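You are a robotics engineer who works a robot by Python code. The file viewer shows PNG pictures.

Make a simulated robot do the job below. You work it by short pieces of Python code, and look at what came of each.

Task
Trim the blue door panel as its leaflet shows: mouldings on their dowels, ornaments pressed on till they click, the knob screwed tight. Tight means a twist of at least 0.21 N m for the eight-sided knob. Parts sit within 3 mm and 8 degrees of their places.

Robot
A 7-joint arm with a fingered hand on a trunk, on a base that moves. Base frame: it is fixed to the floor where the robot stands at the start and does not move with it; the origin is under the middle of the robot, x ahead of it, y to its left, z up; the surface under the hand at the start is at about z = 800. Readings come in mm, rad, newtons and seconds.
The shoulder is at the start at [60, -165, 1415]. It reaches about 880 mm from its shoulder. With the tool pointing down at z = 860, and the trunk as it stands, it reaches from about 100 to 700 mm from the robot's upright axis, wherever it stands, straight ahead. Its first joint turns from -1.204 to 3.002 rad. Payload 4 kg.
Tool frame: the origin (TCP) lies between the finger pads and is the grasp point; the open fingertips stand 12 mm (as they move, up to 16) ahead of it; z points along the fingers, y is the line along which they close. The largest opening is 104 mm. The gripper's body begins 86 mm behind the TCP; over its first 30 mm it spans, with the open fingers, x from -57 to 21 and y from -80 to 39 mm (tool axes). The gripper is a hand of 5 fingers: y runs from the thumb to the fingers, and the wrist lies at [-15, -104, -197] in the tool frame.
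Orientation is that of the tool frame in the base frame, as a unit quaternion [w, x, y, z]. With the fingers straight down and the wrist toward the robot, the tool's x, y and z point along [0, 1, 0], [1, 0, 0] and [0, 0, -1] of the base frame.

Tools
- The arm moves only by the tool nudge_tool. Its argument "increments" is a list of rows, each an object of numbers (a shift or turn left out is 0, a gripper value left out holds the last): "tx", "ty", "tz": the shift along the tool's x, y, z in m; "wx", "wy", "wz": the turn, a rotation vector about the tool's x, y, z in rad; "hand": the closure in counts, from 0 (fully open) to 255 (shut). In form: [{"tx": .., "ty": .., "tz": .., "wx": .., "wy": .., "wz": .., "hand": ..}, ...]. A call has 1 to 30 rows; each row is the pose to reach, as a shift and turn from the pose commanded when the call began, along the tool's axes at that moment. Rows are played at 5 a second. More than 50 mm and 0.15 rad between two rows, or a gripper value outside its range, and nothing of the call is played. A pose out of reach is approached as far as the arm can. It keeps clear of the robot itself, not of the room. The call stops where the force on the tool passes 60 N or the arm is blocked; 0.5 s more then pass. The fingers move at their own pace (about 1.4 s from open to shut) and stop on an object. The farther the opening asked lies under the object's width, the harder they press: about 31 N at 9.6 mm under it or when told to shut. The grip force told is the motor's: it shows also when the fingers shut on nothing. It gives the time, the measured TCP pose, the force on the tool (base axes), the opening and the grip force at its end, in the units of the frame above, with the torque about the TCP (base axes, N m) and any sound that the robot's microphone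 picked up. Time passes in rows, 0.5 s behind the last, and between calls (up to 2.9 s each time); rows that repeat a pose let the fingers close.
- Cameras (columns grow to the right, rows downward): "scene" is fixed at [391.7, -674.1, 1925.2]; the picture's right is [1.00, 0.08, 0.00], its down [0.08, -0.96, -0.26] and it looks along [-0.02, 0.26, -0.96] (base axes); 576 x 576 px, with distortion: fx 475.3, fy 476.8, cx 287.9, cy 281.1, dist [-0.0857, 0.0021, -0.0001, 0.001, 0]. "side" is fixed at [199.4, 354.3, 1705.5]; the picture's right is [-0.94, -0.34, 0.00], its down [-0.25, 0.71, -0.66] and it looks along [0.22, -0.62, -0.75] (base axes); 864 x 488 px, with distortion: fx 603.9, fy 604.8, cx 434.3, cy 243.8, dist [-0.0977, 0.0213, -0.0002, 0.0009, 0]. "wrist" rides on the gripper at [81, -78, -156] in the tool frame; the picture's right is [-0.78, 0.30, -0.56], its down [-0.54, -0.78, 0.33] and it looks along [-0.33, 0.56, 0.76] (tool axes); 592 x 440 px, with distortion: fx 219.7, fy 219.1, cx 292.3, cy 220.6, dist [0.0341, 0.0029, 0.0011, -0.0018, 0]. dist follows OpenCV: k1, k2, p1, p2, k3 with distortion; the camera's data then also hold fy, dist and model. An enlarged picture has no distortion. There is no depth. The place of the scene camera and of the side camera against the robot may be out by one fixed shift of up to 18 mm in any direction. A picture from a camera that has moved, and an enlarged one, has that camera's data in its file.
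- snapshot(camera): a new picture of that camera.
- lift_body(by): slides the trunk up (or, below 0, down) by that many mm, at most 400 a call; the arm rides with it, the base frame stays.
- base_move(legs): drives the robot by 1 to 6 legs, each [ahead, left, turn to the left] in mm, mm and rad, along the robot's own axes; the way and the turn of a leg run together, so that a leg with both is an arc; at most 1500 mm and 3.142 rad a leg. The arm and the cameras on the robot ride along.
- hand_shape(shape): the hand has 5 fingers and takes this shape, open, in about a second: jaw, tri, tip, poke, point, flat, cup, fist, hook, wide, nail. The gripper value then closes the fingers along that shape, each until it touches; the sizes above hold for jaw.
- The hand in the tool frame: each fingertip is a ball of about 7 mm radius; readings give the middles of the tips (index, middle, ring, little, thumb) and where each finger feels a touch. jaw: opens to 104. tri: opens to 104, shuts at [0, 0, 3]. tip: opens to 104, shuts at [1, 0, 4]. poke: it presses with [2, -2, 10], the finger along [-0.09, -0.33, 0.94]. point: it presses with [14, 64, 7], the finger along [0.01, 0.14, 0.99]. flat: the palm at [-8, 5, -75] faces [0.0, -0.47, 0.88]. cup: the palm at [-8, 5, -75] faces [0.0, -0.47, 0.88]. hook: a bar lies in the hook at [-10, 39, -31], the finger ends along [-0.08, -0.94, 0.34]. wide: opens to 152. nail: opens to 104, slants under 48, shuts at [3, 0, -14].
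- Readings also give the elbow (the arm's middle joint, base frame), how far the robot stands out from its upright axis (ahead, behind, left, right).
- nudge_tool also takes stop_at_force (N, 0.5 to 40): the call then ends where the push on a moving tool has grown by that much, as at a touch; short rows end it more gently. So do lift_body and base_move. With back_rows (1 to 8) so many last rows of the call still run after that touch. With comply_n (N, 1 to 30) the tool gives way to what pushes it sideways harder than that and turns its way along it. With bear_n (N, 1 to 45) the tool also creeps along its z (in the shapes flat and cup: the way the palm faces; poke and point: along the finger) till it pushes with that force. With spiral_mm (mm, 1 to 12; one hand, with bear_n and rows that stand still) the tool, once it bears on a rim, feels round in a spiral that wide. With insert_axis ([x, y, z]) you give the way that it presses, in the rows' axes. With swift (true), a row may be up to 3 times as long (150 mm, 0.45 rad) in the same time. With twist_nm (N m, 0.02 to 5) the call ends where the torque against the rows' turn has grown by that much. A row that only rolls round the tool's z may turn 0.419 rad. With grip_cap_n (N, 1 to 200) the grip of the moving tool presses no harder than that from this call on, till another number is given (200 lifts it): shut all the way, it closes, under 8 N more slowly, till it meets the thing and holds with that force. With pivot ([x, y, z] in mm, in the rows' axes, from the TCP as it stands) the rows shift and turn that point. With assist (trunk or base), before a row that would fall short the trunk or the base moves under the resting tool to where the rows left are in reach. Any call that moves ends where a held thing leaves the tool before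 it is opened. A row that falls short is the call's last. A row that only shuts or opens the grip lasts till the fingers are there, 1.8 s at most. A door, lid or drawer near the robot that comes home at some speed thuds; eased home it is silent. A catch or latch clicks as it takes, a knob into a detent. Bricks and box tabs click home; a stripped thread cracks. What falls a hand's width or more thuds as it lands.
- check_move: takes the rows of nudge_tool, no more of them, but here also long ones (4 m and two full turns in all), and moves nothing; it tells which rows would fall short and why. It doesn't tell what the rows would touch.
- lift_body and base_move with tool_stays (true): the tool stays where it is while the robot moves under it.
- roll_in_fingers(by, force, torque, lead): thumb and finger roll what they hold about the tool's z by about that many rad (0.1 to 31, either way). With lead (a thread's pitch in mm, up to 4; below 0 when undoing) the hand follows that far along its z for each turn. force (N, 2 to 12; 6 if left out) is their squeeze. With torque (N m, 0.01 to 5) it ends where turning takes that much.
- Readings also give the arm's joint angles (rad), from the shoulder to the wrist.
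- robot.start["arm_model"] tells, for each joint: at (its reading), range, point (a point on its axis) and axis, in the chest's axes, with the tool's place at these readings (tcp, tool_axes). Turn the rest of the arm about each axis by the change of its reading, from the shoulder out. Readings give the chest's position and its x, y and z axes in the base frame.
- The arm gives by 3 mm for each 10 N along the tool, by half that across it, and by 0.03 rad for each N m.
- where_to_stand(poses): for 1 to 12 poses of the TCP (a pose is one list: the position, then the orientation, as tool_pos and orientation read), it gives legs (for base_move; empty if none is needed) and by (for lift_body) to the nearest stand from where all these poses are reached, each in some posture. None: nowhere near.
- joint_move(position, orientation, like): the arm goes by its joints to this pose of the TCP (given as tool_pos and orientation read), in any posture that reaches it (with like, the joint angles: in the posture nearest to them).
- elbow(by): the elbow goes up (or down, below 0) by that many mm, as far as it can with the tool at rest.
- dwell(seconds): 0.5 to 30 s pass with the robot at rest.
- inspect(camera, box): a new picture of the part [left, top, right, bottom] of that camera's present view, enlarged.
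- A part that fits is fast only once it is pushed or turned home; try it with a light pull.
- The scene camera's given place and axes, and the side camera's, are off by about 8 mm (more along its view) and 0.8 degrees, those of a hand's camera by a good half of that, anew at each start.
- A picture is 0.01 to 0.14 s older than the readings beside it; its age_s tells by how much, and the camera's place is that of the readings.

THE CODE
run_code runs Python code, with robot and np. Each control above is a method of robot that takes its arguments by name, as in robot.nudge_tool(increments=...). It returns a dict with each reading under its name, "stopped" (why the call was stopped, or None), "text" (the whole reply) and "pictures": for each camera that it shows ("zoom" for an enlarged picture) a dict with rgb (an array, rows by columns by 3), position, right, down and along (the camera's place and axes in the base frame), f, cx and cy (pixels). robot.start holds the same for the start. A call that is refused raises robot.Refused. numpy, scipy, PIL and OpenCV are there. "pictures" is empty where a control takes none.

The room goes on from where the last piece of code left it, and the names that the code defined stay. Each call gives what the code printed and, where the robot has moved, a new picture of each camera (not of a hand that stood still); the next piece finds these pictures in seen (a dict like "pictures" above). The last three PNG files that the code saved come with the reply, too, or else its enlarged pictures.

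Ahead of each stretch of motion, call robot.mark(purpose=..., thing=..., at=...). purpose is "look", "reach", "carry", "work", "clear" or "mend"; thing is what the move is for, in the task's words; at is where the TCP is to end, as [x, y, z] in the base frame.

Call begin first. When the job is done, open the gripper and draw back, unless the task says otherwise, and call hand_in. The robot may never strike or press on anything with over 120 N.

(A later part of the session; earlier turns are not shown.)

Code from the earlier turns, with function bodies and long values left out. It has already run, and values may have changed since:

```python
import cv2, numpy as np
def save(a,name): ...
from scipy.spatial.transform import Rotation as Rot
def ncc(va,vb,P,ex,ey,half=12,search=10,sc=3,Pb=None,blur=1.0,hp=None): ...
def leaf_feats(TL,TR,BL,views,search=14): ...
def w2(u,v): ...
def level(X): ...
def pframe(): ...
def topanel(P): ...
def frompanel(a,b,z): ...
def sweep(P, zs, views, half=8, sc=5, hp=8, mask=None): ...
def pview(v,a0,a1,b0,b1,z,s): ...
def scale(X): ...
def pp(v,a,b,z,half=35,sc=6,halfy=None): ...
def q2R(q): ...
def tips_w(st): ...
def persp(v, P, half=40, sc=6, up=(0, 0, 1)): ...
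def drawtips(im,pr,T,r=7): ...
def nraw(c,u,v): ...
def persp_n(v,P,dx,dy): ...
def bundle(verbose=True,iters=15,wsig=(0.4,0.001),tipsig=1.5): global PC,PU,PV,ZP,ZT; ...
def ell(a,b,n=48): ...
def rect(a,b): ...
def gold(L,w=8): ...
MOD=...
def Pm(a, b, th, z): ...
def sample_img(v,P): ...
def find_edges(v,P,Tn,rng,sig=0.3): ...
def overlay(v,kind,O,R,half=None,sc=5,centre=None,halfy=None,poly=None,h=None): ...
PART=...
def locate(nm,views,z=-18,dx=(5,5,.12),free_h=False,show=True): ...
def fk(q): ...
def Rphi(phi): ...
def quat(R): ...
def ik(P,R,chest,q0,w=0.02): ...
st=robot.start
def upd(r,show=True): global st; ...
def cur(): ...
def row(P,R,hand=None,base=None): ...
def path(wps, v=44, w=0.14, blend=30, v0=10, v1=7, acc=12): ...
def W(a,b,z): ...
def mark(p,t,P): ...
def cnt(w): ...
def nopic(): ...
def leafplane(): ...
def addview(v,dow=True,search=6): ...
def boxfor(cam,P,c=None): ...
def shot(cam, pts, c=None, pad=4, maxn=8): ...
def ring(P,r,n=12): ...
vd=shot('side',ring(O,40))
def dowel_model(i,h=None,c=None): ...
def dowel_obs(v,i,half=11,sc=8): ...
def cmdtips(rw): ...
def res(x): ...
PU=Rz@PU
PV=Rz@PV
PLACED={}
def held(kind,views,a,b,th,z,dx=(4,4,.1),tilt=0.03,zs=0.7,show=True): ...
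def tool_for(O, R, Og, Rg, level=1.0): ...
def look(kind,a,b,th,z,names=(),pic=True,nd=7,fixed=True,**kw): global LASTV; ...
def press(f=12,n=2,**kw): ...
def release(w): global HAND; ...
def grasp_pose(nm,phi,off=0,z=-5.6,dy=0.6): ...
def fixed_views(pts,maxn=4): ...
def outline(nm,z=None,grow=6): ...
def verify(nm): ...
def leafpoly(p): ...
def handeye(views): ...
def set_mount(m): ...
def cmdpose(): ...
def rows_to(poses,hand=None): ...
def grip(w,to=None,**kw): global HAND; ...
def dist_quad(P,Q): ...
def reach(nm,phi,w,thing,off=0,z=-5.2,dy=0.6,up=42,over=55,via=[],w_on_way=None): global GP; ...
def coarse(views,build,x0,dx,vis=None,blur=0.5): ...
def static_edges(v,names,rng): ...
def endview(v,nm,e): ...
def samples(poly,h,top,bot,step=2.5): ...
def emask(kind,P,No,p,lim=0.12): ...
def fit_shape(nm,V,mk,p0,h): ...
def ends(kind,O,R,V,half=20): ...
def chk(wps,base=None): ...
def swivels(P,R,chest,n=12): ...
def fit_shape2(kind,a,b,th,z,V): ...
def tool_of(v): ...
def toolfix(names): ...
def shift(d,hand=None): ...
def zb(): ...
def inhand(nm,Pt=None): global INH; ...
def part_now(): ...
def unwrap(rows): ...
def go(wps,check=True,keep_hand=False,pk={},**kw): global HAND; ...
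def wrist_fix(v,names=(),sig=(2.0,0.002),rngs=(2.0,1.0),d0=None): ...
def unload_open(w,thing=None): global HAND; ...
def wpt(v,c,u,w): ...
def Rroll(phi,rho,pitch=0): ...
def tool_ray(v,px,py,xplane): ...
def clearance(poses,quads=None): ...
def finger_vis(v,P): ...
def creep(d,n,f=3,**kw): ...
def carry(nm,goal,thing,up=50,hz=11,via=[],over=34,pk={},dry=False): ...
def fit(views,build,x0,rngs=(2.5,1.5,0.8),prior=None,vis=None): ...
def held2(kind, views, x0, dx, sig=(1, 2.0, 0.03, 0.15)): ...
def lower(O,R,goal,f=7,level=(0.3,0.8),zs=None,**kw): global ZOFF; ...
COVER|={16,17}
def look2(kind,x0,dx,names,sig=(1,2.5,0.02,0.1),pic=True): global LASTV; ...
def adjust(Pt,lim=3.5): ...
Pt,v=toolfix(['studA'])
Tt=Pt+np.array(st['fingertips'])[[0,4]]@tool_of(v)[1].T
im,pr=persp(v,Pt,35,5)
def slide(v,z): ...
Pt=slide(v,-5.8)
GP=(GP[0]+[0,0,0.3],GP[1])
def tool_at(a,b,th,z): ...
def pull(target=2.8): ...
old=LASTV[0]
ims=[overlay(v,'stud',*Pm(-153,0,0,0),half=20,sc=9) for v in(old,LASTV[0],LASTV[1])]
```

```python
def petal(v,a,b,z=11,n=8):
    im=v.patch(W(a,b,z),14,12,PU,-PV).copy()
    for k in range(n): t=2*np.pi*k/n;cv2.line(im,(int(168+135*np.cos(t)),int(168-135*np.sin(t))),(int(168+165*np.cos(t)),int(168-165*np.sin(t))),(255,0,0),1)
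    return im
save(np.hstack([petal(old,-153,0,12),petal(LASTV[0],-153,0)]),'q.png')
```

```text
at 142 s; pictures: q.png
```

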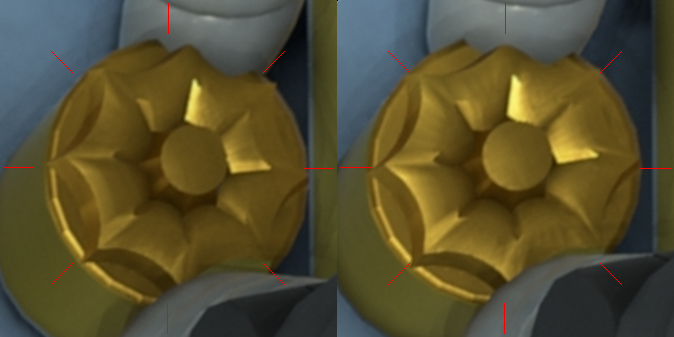

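```python
upd(robot.nudge_tool(increments=[dict(tz=-.0012),dict(tz=-.002),dict(tz=-.002)]))
print('pull',st['wrist_force'],[l for l in st['text'].split('\n') if 'mean' in l])
assert st['wrist_force'][2]<-1.0
PART['studA']=['stud',-153,0,0];PLACED['studA']=1
unload_open(36,'round stud')
reach('studB',-20,36,'round stud',z=-3.8,up=38,over=40,dy=0.7,via=[(W(-20,240,45),Rphi(-20),cnt(36))])
Pt,v=toolfix(['studB']);print('want',topanel(GP[0])-[0,0,ZP])
Tt=Pt+np.array(st['fingertips'])[[0,4]]@tool_of(v)[1].T;im,pr=persp(v,Pt,35,5);drawtips(im,pr,Tt)
vd=shot('side',ring(Pt,35));im2,pr=persp(vd,Pt,35,5);drawtips(im2,pr,tips_w(st)[[0,4]])
save(np.hstack([im,im2]),'q.png')
```

```text
t143 uvz(-148.3 0.7 12.5) phi -0.3 tilt(0.2 0.1) F[0.1, -2.3, -4.9] T[0.04, -0.02, 0.03] w16.1 g28.8 | touch: [[1.3, 11.0, 3.8], -, -, -, [0.9, -10.3, 1.9]] ; joints allow a turn about the tool's z of: [0.524, -4.712]
pull [0.1, -2.3, -4.9] []
open 36.8 [-0.4, 0.0, 1.4] []
leaflet clearance (45, 14, 7, 0)
t149 uvz(46.2 380.1 -4.2) phi -19.8 tilt(-0.1 0.1) F[0.0, 0.0, 0.2] T[0.0, -0.01, 0.0] w36.2 g0.1 | joints allow a turn about the tool's z of: [0.349, -1.396]
wrist fix: dowels [] edges 44 med 0.25 [-2.05  1.89  7.01 -0.36 -0.49  0.01]
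tcp by camera [ 47.97 381.68 -10.14] cam reading [ 45.77 380.63  -2.97] commanded [ 47.92 380.6   -3.81]
want [ 47.71 380.61  -3.8 ]
at 149 s; pictures: scene, wrist, side, q.png
```

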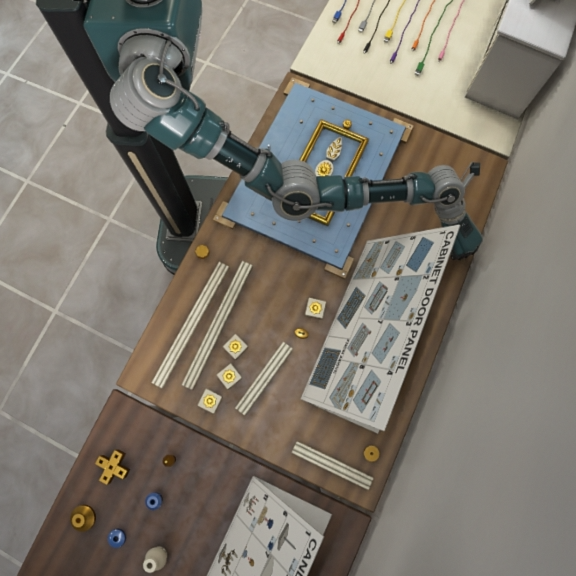

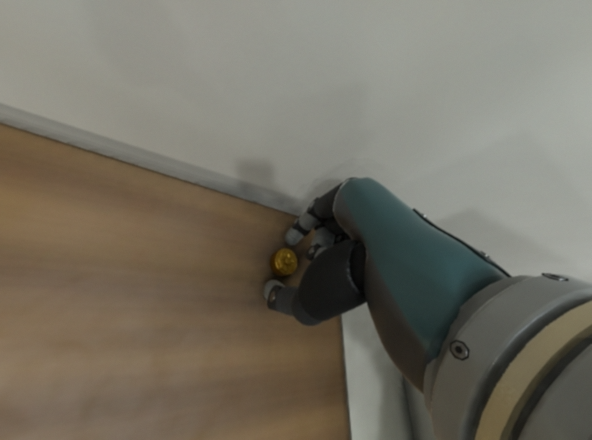

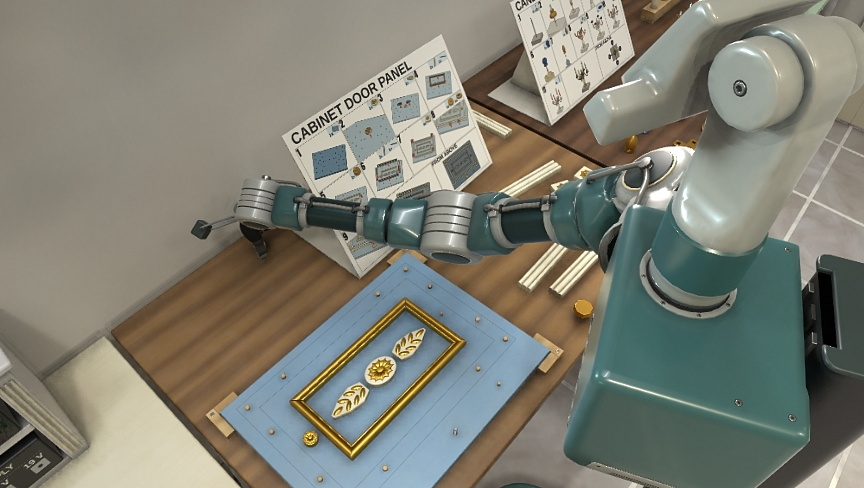

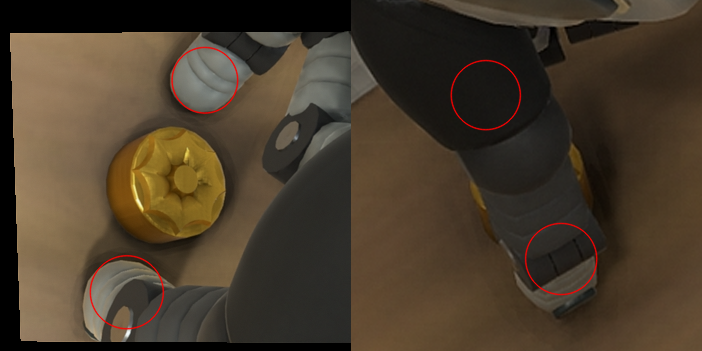

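```python
Pc,Rc=cmdpose()
grip(10,to=(Pc+Rc@[-3.8,2.0,0.9],Rc))
assert st['gripper_force']>8
print(st['fingertips'])
R0=cur()[1];INH=(np.array([1,0,13.2]),R0.T@Pm(*PART['studB'][1:],-18)[1])
carry('studB',(153,0,0),'round stud',up=48,over=36,hz=11,via=[(W(35,220,48),Rphi(-19)),(W(70,100,50),Rphi(-18))])
O,R=look('stud',*part_now(),names=['gsB','glA','leafB'],dx=(4,4,.001),tilt=0.03,zs=1,pic=False)
x=topanel(O);save(np.hstack([overlay(v,'stud',O,R,half=20,sc=8.4)[:337,:337] for v in LASTV]+[petal(LASTV[0],x[0],x[1],x[2]-ZP+11)]),'q.png')
```

```text
t151 uvz(50.5 378.6 -4.2) phi -19.8 tilt(0.0 0.0) F[0.3, 0.4, -0.6] T[0.02, -0.03, -0.02] w15.5 g22.9 | touch: [[1.2, 9.3, 4.5], -, -, -, [0.6, -12.0, 1.7]] ; joints allow a turn about the tool's z of: [0.349, -1.396]
[[1.1, 13.5, 4.2], [-9.1, -3.3, -52.4], [-26.2, -6.9, -59.4], [-36.6, -8.1, -66.0], [-0.2, -15.7, 1.5]]
leaflet clearance (23, 4, 2, 0)
t155 uvz(154.7 1.2 25.1) phi -17.2 tilt(0.2 -0.2) F[-0.9, 0.9, -0.2] T[-0.04, -0.03, -0.01] w15.6 g18.0 | touch: [[2.1, 9.8, 4.2], -, -, -, [0.6, -12.9, 3.1]] ; joints allow a turn about the tool's z of: [1.047, -5.061]
wrist fix: dowels [2, 3, 7, 8] edges 164 med 0.50 [ 0.44  0.4   0.57 -1.43  0.32  0.18]
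held uv [148.54   0.01] th -0.53 z 13.03 tilt [ 0.28 -0.4 ] ([31, 13], 0.01) sd [ 0.49  0.4  17.1   0.96  1.35  0.9 ]
at 155 s; pictures: scene, wrist, side, q.png
```

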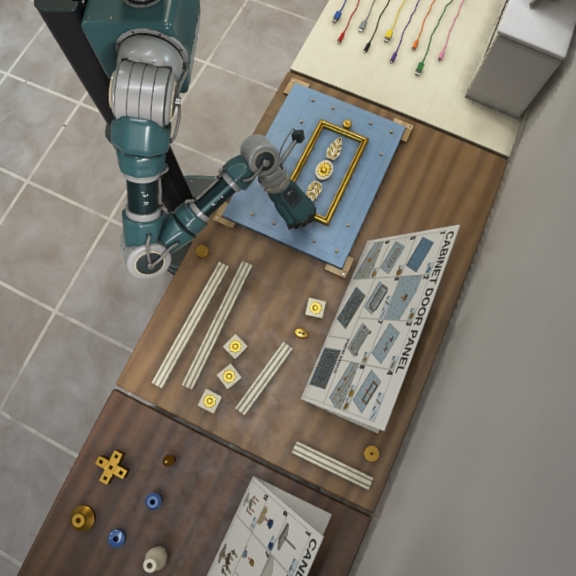

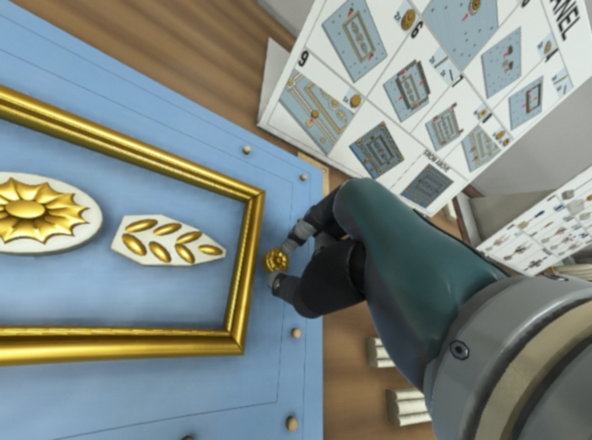

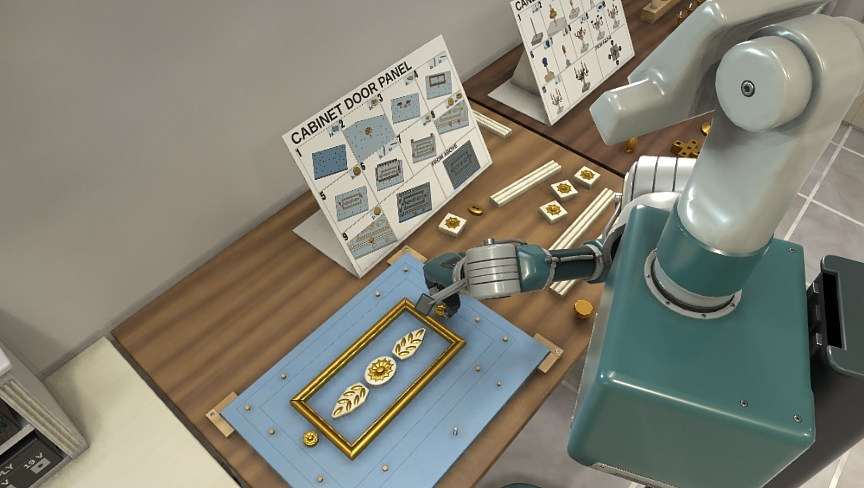

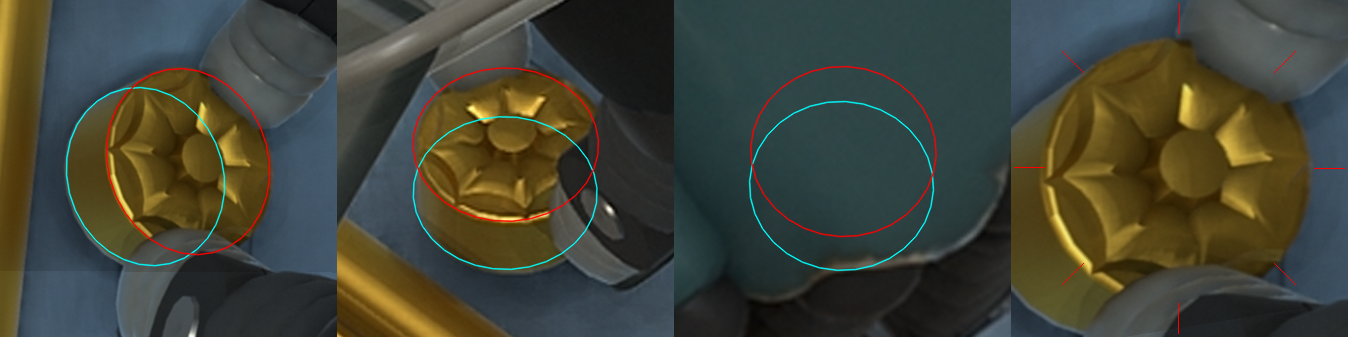

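```python
mark('work','round stud',W(158,0,12))
Rr=Rot.from_rotvec([0,0,np.radians(4)]).as_matrix()@R
lower(O,Rr,(153,0,0),level=(0.3,0.3),zs=[12,10.5,9,7.5,6,4.5,3,1.5,0,-1.5,-3],f=9)
COVER.add(18)
if zb()<2.5: press(12,n=3)
O,R=look('stud',153,0,0,max(0,zb()),names=['gsB','glA','leafB'],dx=(3,3,.001),tilt=0.05,zs=1.5,pic=False)
save(np.hstack([overlay(v,'stud',*Pm(153,0,0,0),half=20,sc=8.4)[:337,:337] for v in LASTV[:2]]+[petal(LASTV[0],153,0)]),'q.png')
```

```text
t158 uvz(158.7 0.5 12.7) phi -20.5 tilt(-0.1 0.2) F[-1.0, -0.5, 3.3] T[0.0, -0.02, -0.03] w15.7 g18.4 | touch: [[1.5, 9.2, 4.1], -, -, -, [1.4, -11.8, 2.8]] ; joints allow a turn about the tool's z of: [1.047, -5.061] ; heard: snap ; stopped in row 11: the force on the tool changed by as much as was asked; the commanded pose now lies on the row's line, as far along as the tool got
   part bottom at 1.3
t159 uvz(158.6 -0.2 11.2) phi -20.7 tilt(-0.3 0.5) F[0.0, -2.3, 12.1] T[-0.03, -0.07, -0.05] w15.7 g18.7 | mean force: [0.1, -2.2, 7.67] ; touch: [[1.7, 10.8, 4.9], -, -, -, [1.2, -12.5, 1.9]] ; joints allow a turn about the tool's z of: [1.047, -1.571]
   part bottom at -0.6
wrist fix: dowels [2, 3] edges 157 med 0.43 [ 0.72 -0.05  0.24 -3.07 -0.66 -0.96]
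held uv [151.68  -0.48] th -0.00 z 2.26 tilt [-1.42  1.05] ([33, 16], 0.02) sd [ 0.72  0.59 17.1   1.36  1.44  1.03]
at 159 s; pictures: scene, wrist, side, q.png
```

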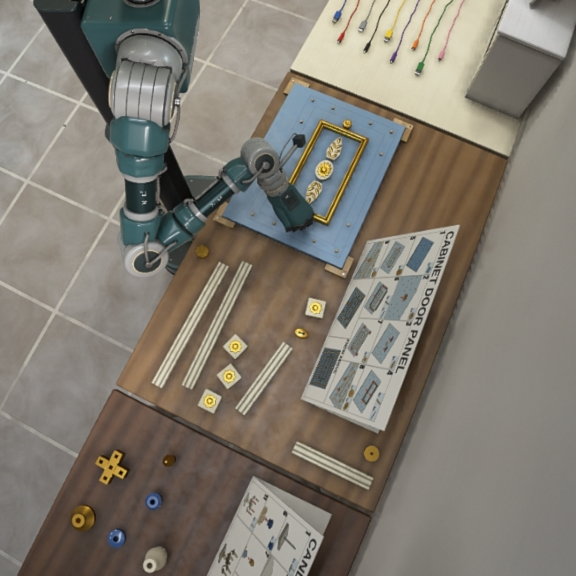

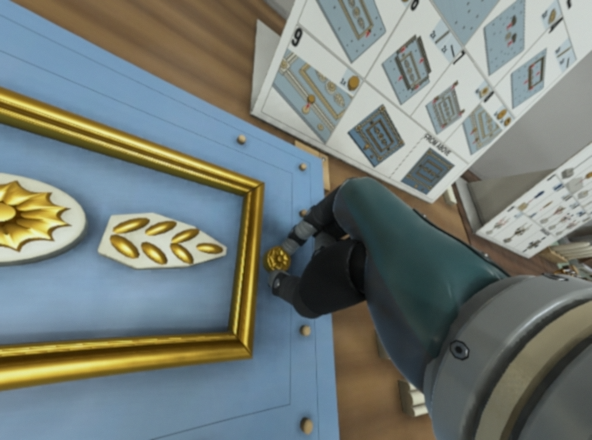

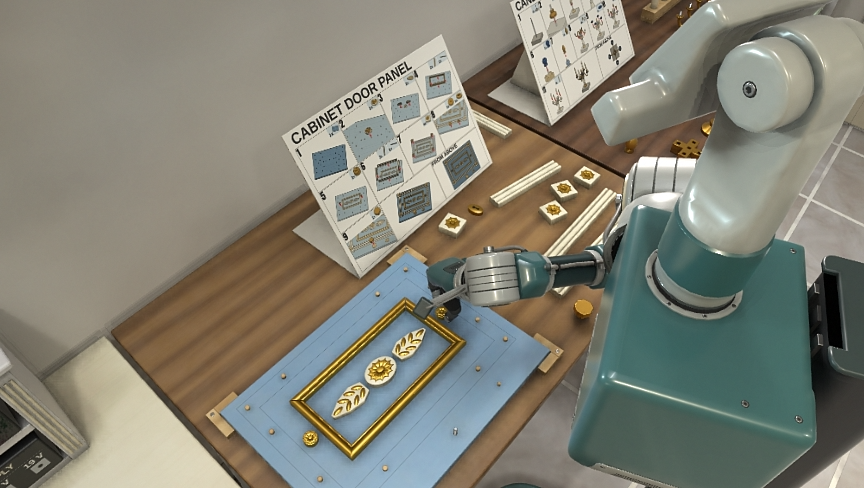

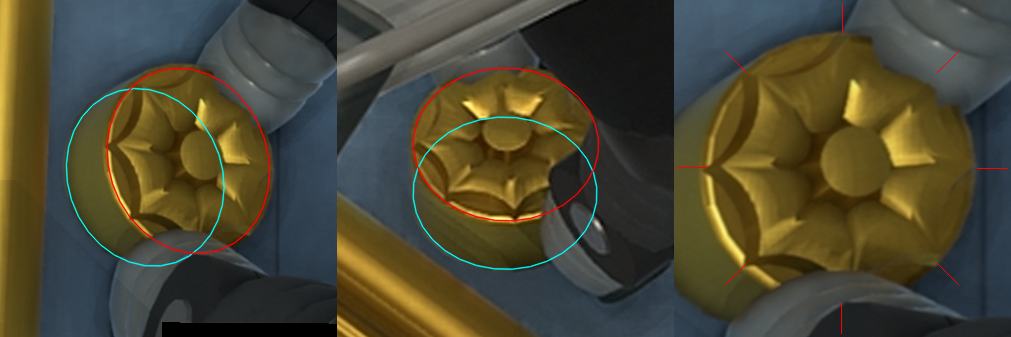

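```python
def pull(target=2.8):
    d=(st['wrist_force'][2]+target)*0.54
    r=upd(robot.nudge_tool(increments=[dict(tz=-d*.65/1000),dict(tz=-d/1000),dict(tz=-d/1000)]));print('   part bottom at %.1f'%zb());return r
pull()
assert st['wrist_force'][2]<-1.2
PART['studB']=['stud',153,0,0];PLACED['studB']=1
unload_open(36,'round stud')
vs=shot('scene',outline('wsB'));locate('wsB',[vs],dx=(2,2,.02))
k,a_,b_,th=PART['wsB'];R=Rroll(np.degrees(th)-180,39);G=W(a_,b_-21,-5.0)+R[:,1]*0.8;GP=(G,R);P0,R0=cmdpose()
IN=[(P0+[0,0,40],R0,cnt(36)),(W(470,60,60),Rroll(-75,28),cnt(40)),(W(640,180,45),R,cnt(40)),(G+[0,0,26]-PV*6,R,cnt(40)),(G,R,cnt(40))]
print(clearance(path(IN,blend=30)),len(path(IN,blend=30)))
OUT=[(G+[0,0,25]-PV*5,R),(W(630,150,50),R),(W(480,20,60),R),(W(185,-21,55),R),(W(185,-21,12),R)]
base=cmdpose();c=robot.check_move(increments=[row(p[0],p[1],None,base) for p in IN+OUT]);print(c['text'].split('\n')[0]);nopic()
```

```text
t159 uvz(159.1 -1.1 13.3) phi -20.5 tilt(-0.2 -0.0) F[0.0, -1.9, -2.5] T[-0.04, 0.0, 0.01] w15.5 g18.5 | touch: [[1.2, 10.1, 3.6], -, -, -, [1.3, -10.2, 1.8]] ; joints allow a turn about the tool's z of: [0.873, -5.061]
   part bottom at 1.6
open 37.2 [0.0, -0.7, 0.7] []
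wsB [644.38 307.41] 89.83 h 11.5 ([65], 0.0) [0.05 0.07]
(21, 18, 8, 0) 19
every row is in reach
at 161 s; pictures: scene, wrist, side
```

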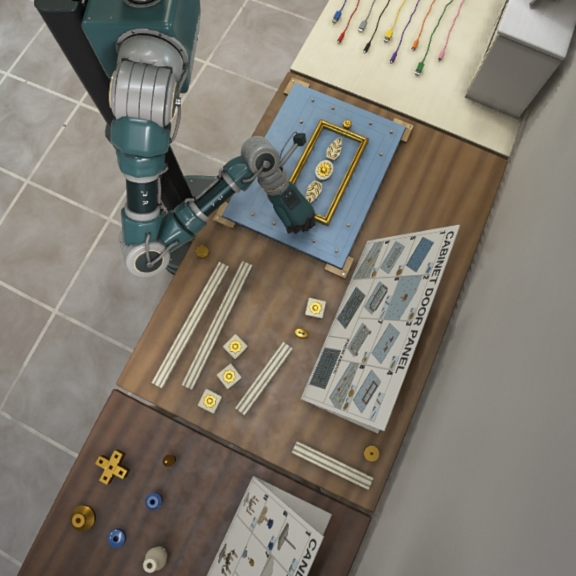

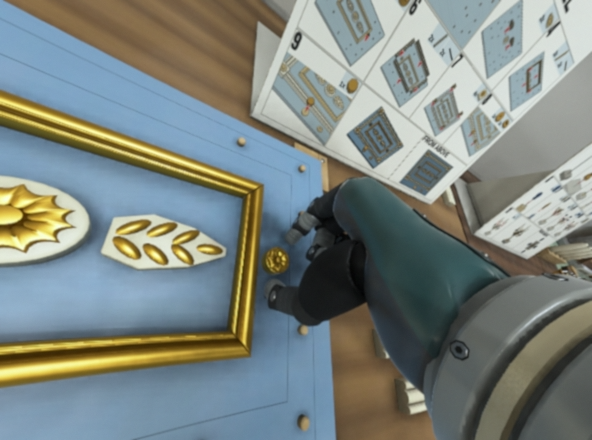

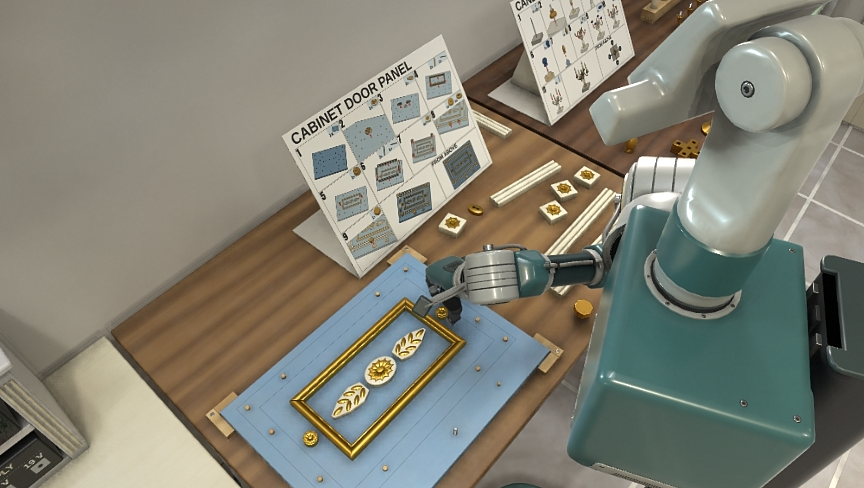

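```python
mark('reach','short white moulding',G)
go(IN,pk=dict(blend=30));print(topanel(st['elbow']))
Pt,v=toolfix(['wsB','plate']);Tt=Pt+np.array(st['fingertips'])[[0,4]]@tool_of(v)[1].T;print([topanel(t)-[0,0,ZP-18] for t in Tt])
vs=shot('scene',ring(Pt,30));ims=[]
for vv in(v,vs):
    im,pr=persp(vv,Pt,40,4);drawtips(im,pr,Tt)
    O_,R_=Pm(*PART['wsB'][1:],-18);pl,h=MOD['ws'][:2];cv2.polylines(im,[np.round(pr(O_+np.c_[pl,[h]*4]@R_.T)[0]*16).astype(np.int32)],True,(0,255,255),1,cv2.LINE_AA,4);ims.append(im)
save(np.hstack(ims),'q.png')
```

```text
t166 uvz(645.2 287.1 -4.6) phi -90.1 tilt(0.1 35.9) F[1.0, 0.3, 2.5] T[0.05, 0.12, 0.07] w38.0 g0.2 | touch: [-, -, -, [-47.0, 11.1, -41.3], -] ; joints allow a turn about the tool's z of: [0.873, -1.396]
[ 417.73 -141.67 1002.3 ]
wrist fix: dowels [] edges 109 med 0.28 [-0.21  1.66  1.23  9.03 -0.59 -3.96]
tcp by camera [645.96 288.64  -5.62] cam reading [645.14 288.11  -4.42] commanded [645.04 286.39  -4.7 ]
[array([673.18, 291.81,  10.42]), array([619.09, 290.17,   9.14])]
at 166 s; pictures: scene, wrist, side, q.png
```

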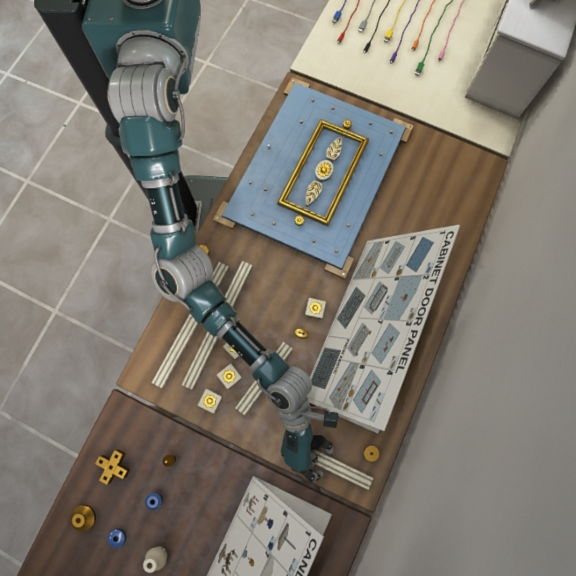

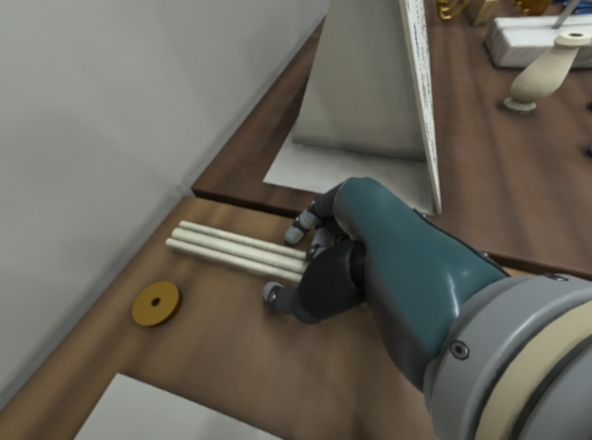

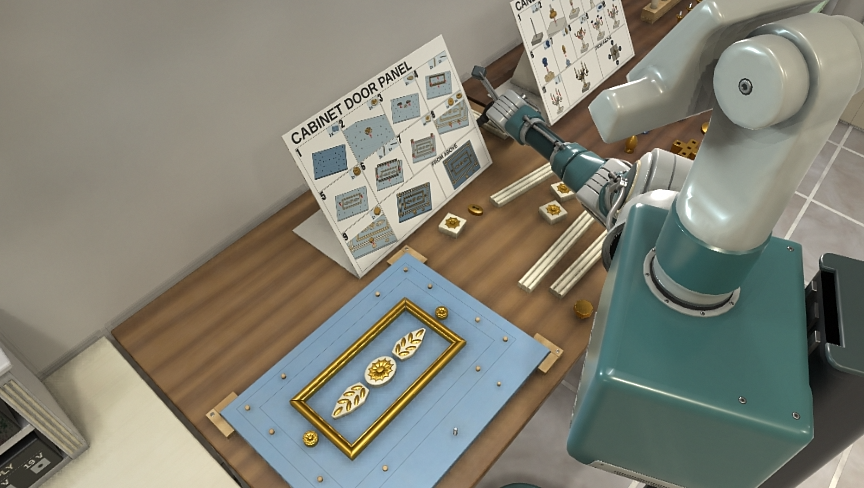

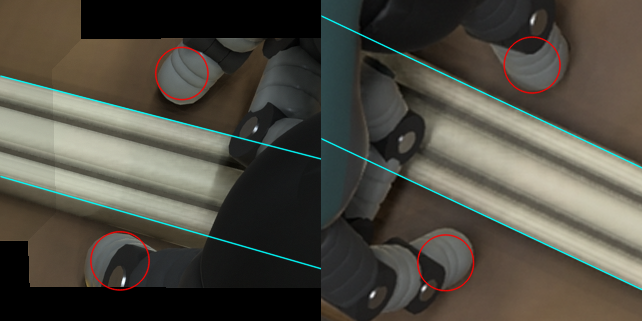

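```python
Pc,Rc=cmdpose()
grip(12,to=(Pc-PU*1.2+[0,0,0.3],Rc))
assert st['gripper_force']>8
k,a_,b_,th=PART['wsB']
vw=shot('wrist',np.vstack([outline('wsB',grow=12),outline('plate')]),maxn=10);wrist_fix(vw,['plate'],rngs=(3,2,1));vw.d[:]=0.5*vw.d
vs=shot('scene',outline('wsB',grow=15));x,(O,R)=held2('ws',[vw,vs],[a_,b_,th,-18,0,0],[3,2,.09,.3,.001,.001],sig=(1,.3,.01,.02))
ends('ws',O,R,[vw,vs],half=22)
PART['wsB'][1:]=x[:3];P0,R0=tool_of(vw);INH=(R0.T@(O-P0),R0.T@Pm(*x[:3],-18)[1]);print(INH[0],topanel(P0))
```

```text
t168 uvz(643.9 287.4 -5.7) phi -90.1 tilt(0.1 35.8) F[-1.1, 0.7, 0.8] T[0.01, 0.03, 0.0] w20.8 g19.0 | touch: [[-0.2, 15.3, 3.5], -, -, -, [-1.3, -12.6, 2.3]] ; joints allow a turn about the tool's z of: [1.047, -1.396]
wrist fix: dowels [] edges 48 med 0.03 [-0.41  1.06  1.53 -0.14  0.09 -0.1 ]
held uv [643.84 307.62] th 90.30 z -17.87 tilt [ 0.05 -0.6 ] ([57, 36], 0.02) sd [0.12 0.1  0.1  0.23 0.48 0.2 ]
[ 7.63 -0.29 20.92] [644.04 288.58 812.43]
at 168 s; pictures: scene, wrist, side, q.png
```

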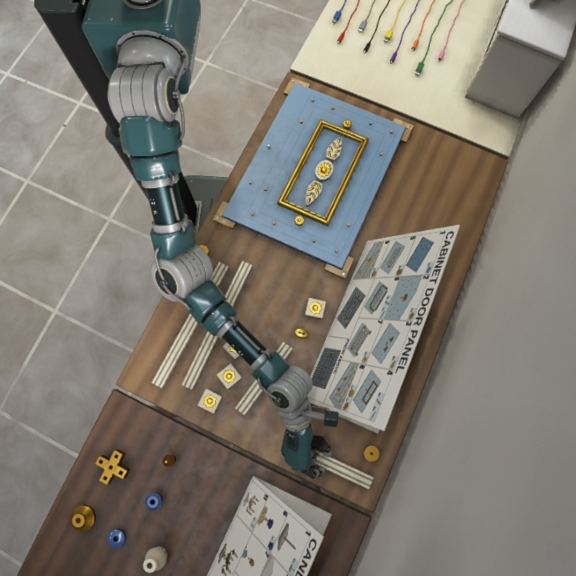

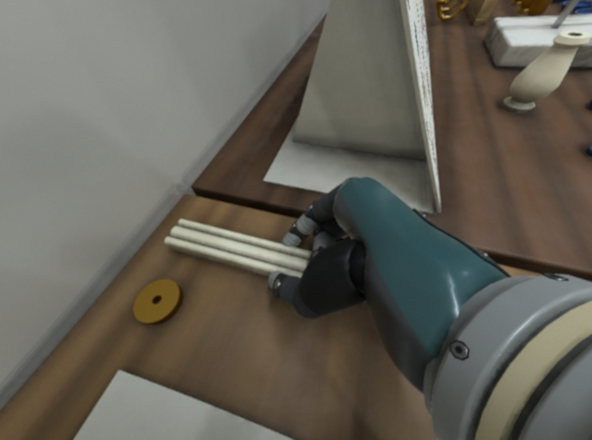

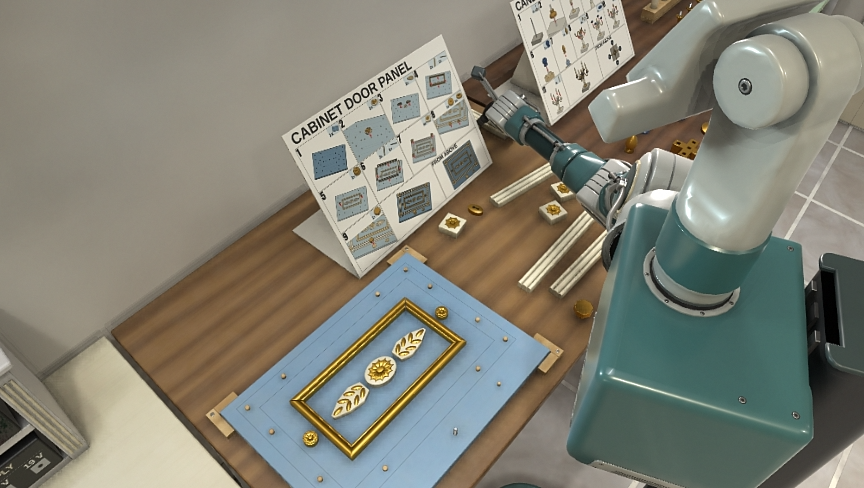

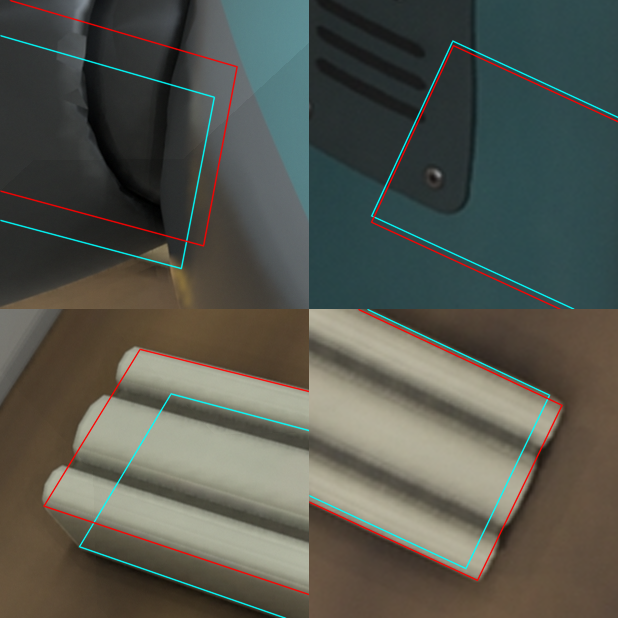

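```python
Pc,Rc=cmdpose()
carry('wsB',(185,0,np.pi/2),'short white moulding',up=0,via=[(Pc+[0,0,28]-PV*4,Rc),(W(635,170,48),Rc),(W(600,20,60),Rc)],hz=20,over=46)
a_,b_,th,z=part_now()
O,R=look2('ws',[a_,b_,th,z-1,0,0.05],[4,4,.06,4,.02,.1],['gsB','leafB','glB'],sig=(1,3,0.02,0.15))
```

```text
leaflet clearance (24, 0, 8, 0)
t173 uvz(184.9 -18.2 30.8) phi -90.8 tilt(0.3 35.9) F[-0.2, 0.1, -0.7] T[0.02, -0.02, -0.04] w23.4 g14.0 | touch: [[0.3, 14.2, 3.7], -, -, -, [1.0, -14.4, 2.7]] ; joints allow a turn about the tool's z of: [0.349, -4.887]
held uv [186.1   -0.15] th 86.56 z 18.51 tilt [0.81 0.13] ([55, 39, 57], 0.01) sd [0.11 0.08 0.08 0.17 0.79 0.15]
at 173 s; pictures: scene, wrist, side, q.png
```

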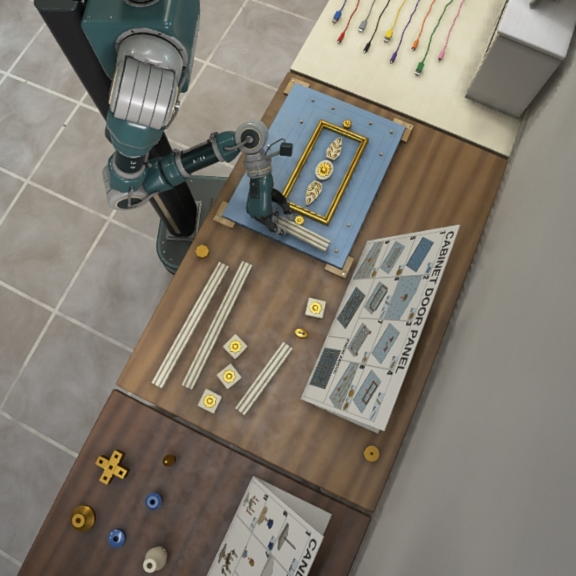

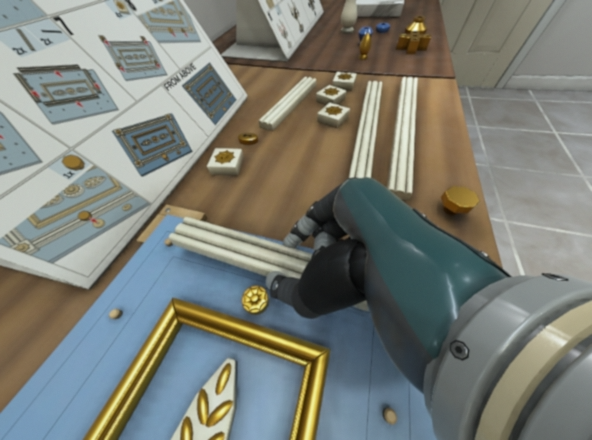

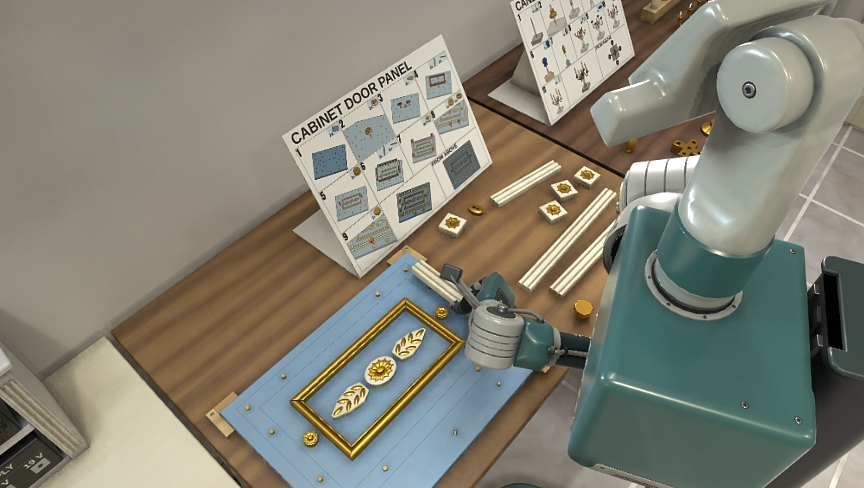

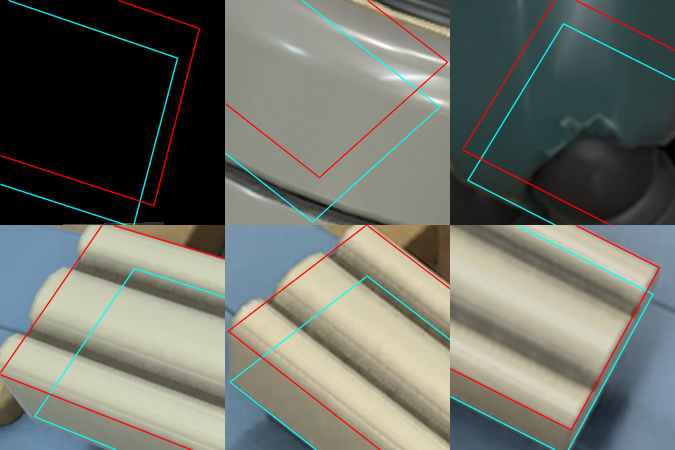

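```python
mark('work','short white moulding',W(185,-19,12))
lower(O,R,(185,0,np.pi/2),level=(0.3,0.8),zs=[16.5,13,10.5,9.5],f=6)
O,R=look2('ws',[185,0,np.pi/2,9.5,0,0],[2,2,.04,2,.01,.02],['gsB','leafB','glB'],sig=(1,3,0.02,0.1),pic=False)
lower(O,R,(185,0,np.pi/2),level=(0.1,0.5),zs=[9,7.5,6,4.5,3,1.5,0,-1.5,-2.5],f=6)
COVER|={6,7}
O,R=look2('ws',[185,0,np.pi/2,max(0,zb()),0,0],[2,2,.04,3,.01,.06],['gsB','leafB','glB'],sig=(1,3,0.02,0.1),pic=False)
```

```text
t174 uvz(185.4 -17.5 24.2) phi -87.4 tilt(-1.7 36.1) F[0.0, 0.2, 0.1] T[0.02, 0.01, 0.04] w23.4 g14.1 | touch: [[0.4, 14.1, 4.3], -, -, -, [0.0, -13.4, 3.2]] ; joints allow a turn about the tool's z of: [0.524, -3.316]
   part bottom at 12.0
held uv [184.88   1.28] th 90.42 z 10.79 tilt [0.06 0.04] ([55, 42, 57], 0.01) sd [0.11 0.09 0.08 0.19 0.84 0.16]
t176 uvz(185.1 -19.7 16.8) phi -87.4 tilt(-1.7 36.1) F[0.9, 0.4, -1.2] T[-0.01, -0.02, -0.01] w21.6 g29.4 | touch: [[1.2, 14.0, 3.2], -, -, -, [-0.4, -14.0, 2.9]] ; joints allow a turn about the tool's z of: [0.524, -3.316] ; stopped in row 7: the force on the tool changed by as much as was asked; the commanded pose now lies on the row's line, as far along as the tool got
   part bottom at 3.5
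held uv [183.92  -0.32] th 91.64 z 4.31 tilt [-0.47 -3.13] ([56, 43, 58], 0.02) sd [0.1  0.08 0.08 0.19 0.78 0.16]
at 176 s; pictures: scene, wrist, side
```

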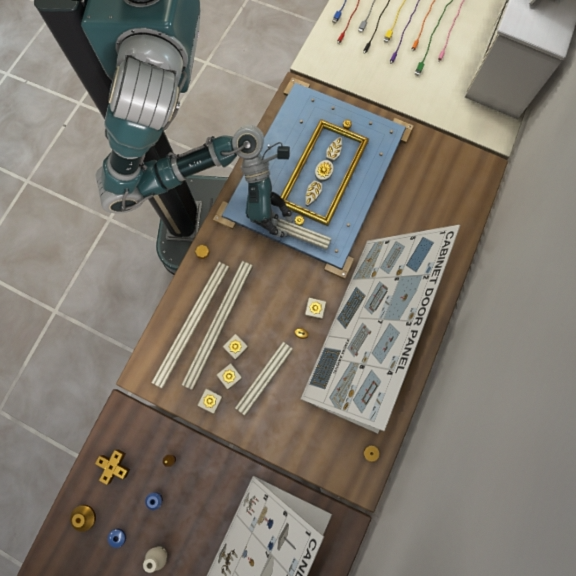

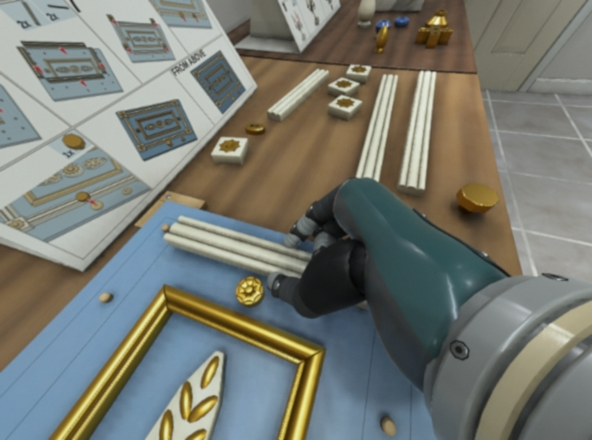

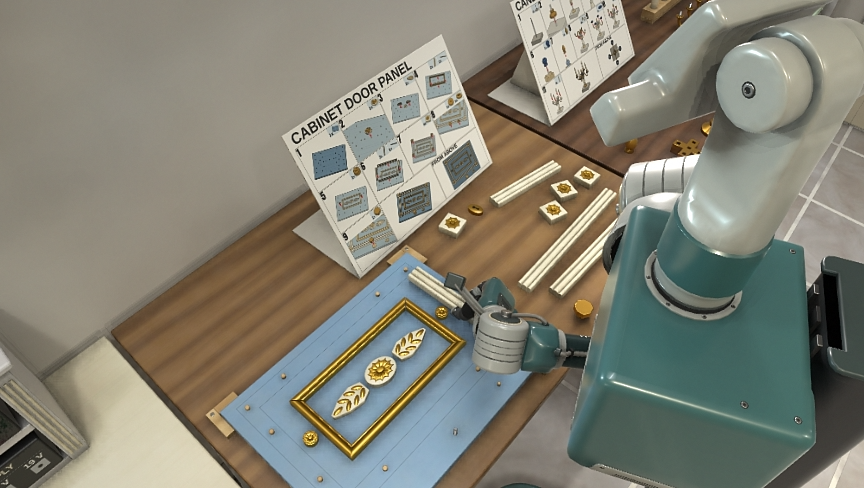

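```python
mark('work','short white moulding',W(185,-19,12))
lower(O,R,(185.2,0,np.radians(89.85)),level=(0,0.1),zs=[5.6,5.6,4.5,3,1.5,0,-1.5,-2.5],f=7)
O,R=look2('ws',[185,0,np.pi/2,max(0,zb()),0,0],[2,2,.04,3,.01,.06],['gsB','leafB','glB'],sig=(1,3,0.02,0.1),pic=False)
```

```text
t178 uvz(186.5 -18.9 12.1) phi -89.4 tilt(-0.5 36.0) F[1.6, 0.1, 5.4] T[0.02, 0.16, 0.02] w22.4 g31.4 | touch: [[-0.2, 13.6, 3.1], -, -, [-48.7, 9.5, -39.8], [0.3, -14.0, 2.2]] ; joints allow a turn about the tool's z of: [0.349, -3.316]
   part bottom at 0.4
held uv [185.24  -0.34] th 90.26 z -0.03 tilt [-0.5  -0.06] ([56, 40, 57], 0.0) sd [0.1  0.08 0.07 0.17 0.77 0.15]
at 178 s; pictures: scene, wrist, side
```

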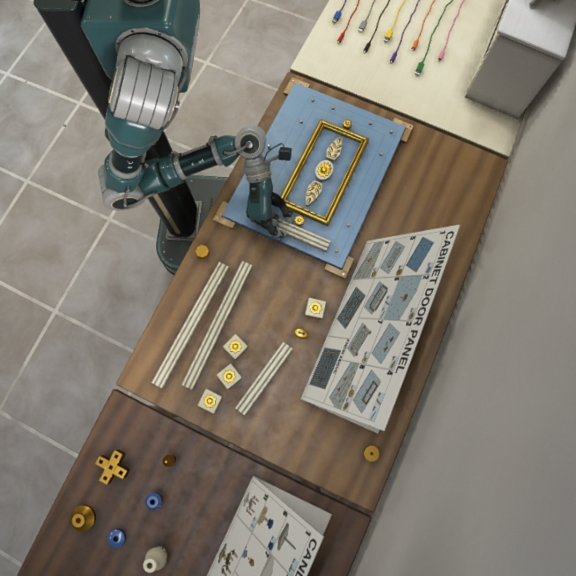

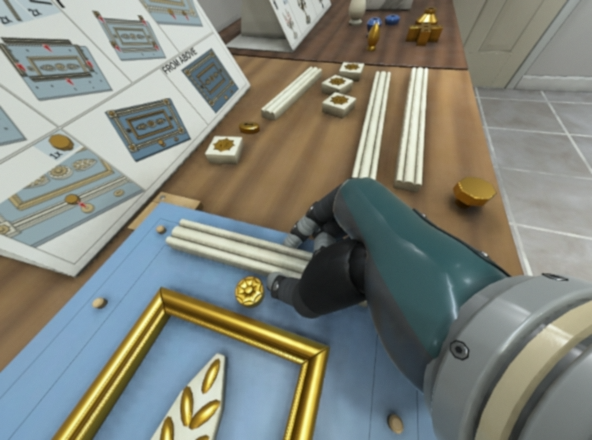

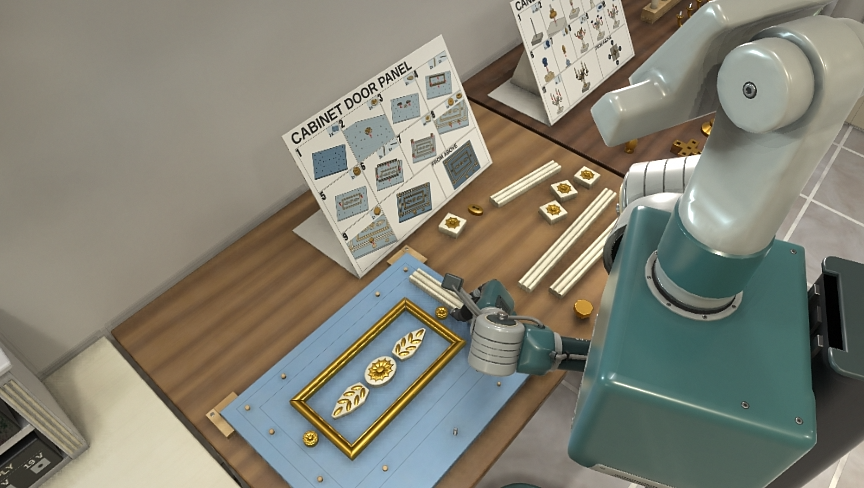

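```python
PART['wsB']=['ws',185.2,-0.3,np.pi/2];PLACED['wsB']=1
unload_open(36,'short white moulding')
assert 'touch' not in st or True
upd(robot.lift_body(by=90))
mark('reach','short white moulding',grasp_pose('wsA',-10.8,-21)[0])
upd(robot.hand_shape(shape='tri'));HAND=0
reach('wsA',-10.8,40,'short white moulding',off=-21,z=-4.6,up=0,over=50,via=[(W(380,40,85),Rroll(-45,12),cnt(50))])
Pt,v=toolfix(['wsA','key','b1']);print('want',topanel(GP[0])-[0,0,ZP]);nopic()
```

```text
open 29.8 [0.1, -1.0, -0.2] []
t180 uvz(186.3 -22.9 103.5) phi -89.4 tilt(-0.7 36.0) F[-0.4, -0.2, 0.1] T[0.03, 0.01, -0.01] w35.4 g0.2 | 
t181 uvz(186.2 -22.9 104.0) phi -89.4 tilt(-0.7 36.0) F[-0.3, 0.6, 0.4] T[-0.02, 0.01, 0.02] w94.0 g0.1 | 
leaflet clearance (55, 15, 0, 0)
t185 uvz(515.0 93.4 -5.3) phi -10.5 tilt(-0.3 -0.2) F[1.1, 0.2, -0.5] T[0.01, 0.01, 0.01] w39.7 g0.0 | joints allow a turn about the tool's z of: [3.491, -0.175]
wrist fix: dowels [] edges 152 med 0.25 [ 0.64 -1.09  1.81 -0.14  1.08  1.24]
tcp by camera [513.59  95.07  -5.68] cam reading [512.57  93.15  -5.09] commanded [513.75  92.26  -4.63]
want [514.85  92.06  -4.6 ]
at 185 s; pictures: scene, wrist, side
```

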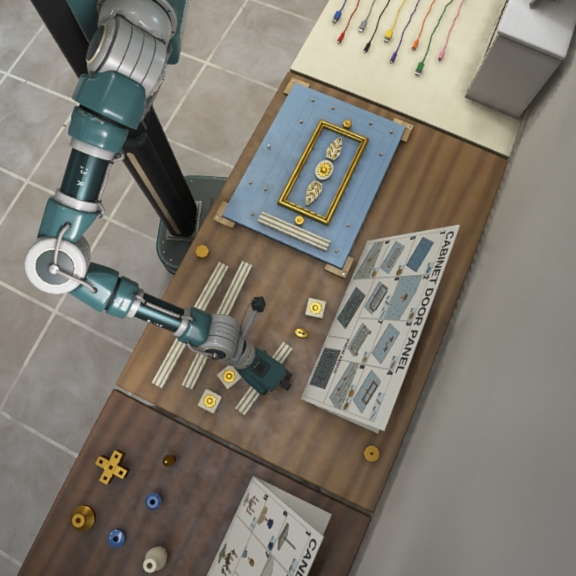

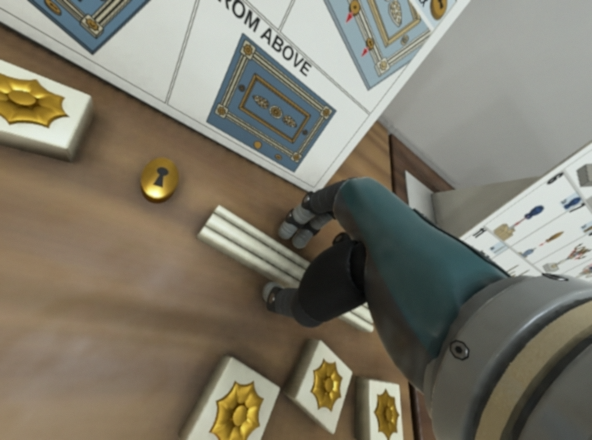

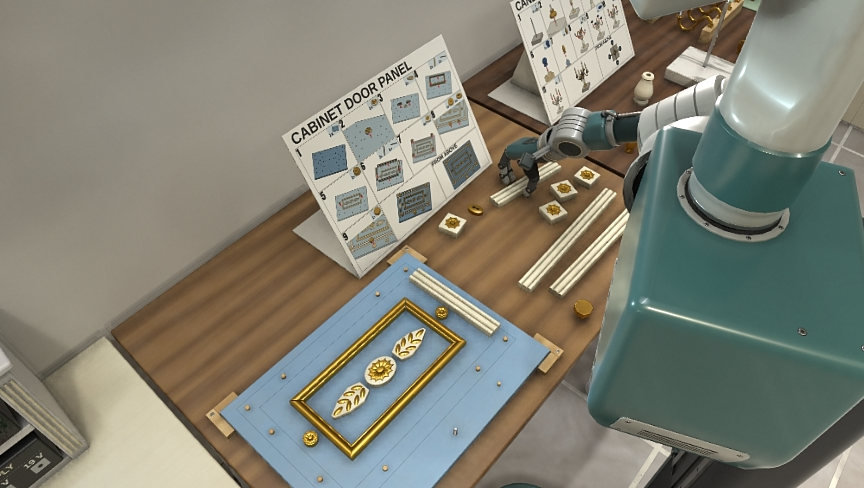

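```python
Pc,Rc=cmdpose()
grip(14,to=(Pc-PV*2.2+[0,0,0.3],Rc))
assert st['gripper_force']>8
inhand('wsA',Pt-PV*2.2+[0,0,0.3])
carry('wsA',(-185,0,np.pi/2),'short white moulding',up=52,over=44,hz=13,via=[(W(330,20,58),Rphi(5))])
a_,b_,th,z=part_now()
O,R=look2('ws',[a_,b_,th,z,0,0],[5,5,.09,3,.02,.04],['gsA','glA','leafA'],sig=(1,3,0.02,0.1))
```

```text
t187 uvz(513.2 91.3 -4.1) phi -10.7 tilt(-0.2 -0.3) F[0.2, -0.1, -0.7] T[0.0, -0.02, 0.02] w20.6 g26.5 | touch: [[10.1, 13.7, 3.8], [-7.6, 14.7, 3.9], -, -, [0.3, -14.3, 2.1]] ; joints allow a turn about the tool's z of: [3.491, -0.349]
in hand [-22.42  -1.15  12.56]
leaflet clearance (61, 0, 0, 0)
t192 uvz(-183.4 -23.1 25.5) phi 90.0 tilt(0.1 -0.1) F[-0.3, -0.2, -0.2] T[-0.02, 0.01, -0.03] w21.3 g23.0 | touch: [[8.1, 14.0, 2.8], [-9.3, 14.1, 4.2], -, -, [-0.2, -14.1, 3.2]] ; joints allow a turn about the tool's z of: [1.396, -2.793]
held uv [-184.45   -1.8 ] th 89.62 z 11.81 tilt [-0.09  0.31] ([40, 30, 34], 0.0) sd [0.17 0.08 0.07 0.17 0.91 0.12]
at 192 s; pictures: scene, wrist, side, q.png
```

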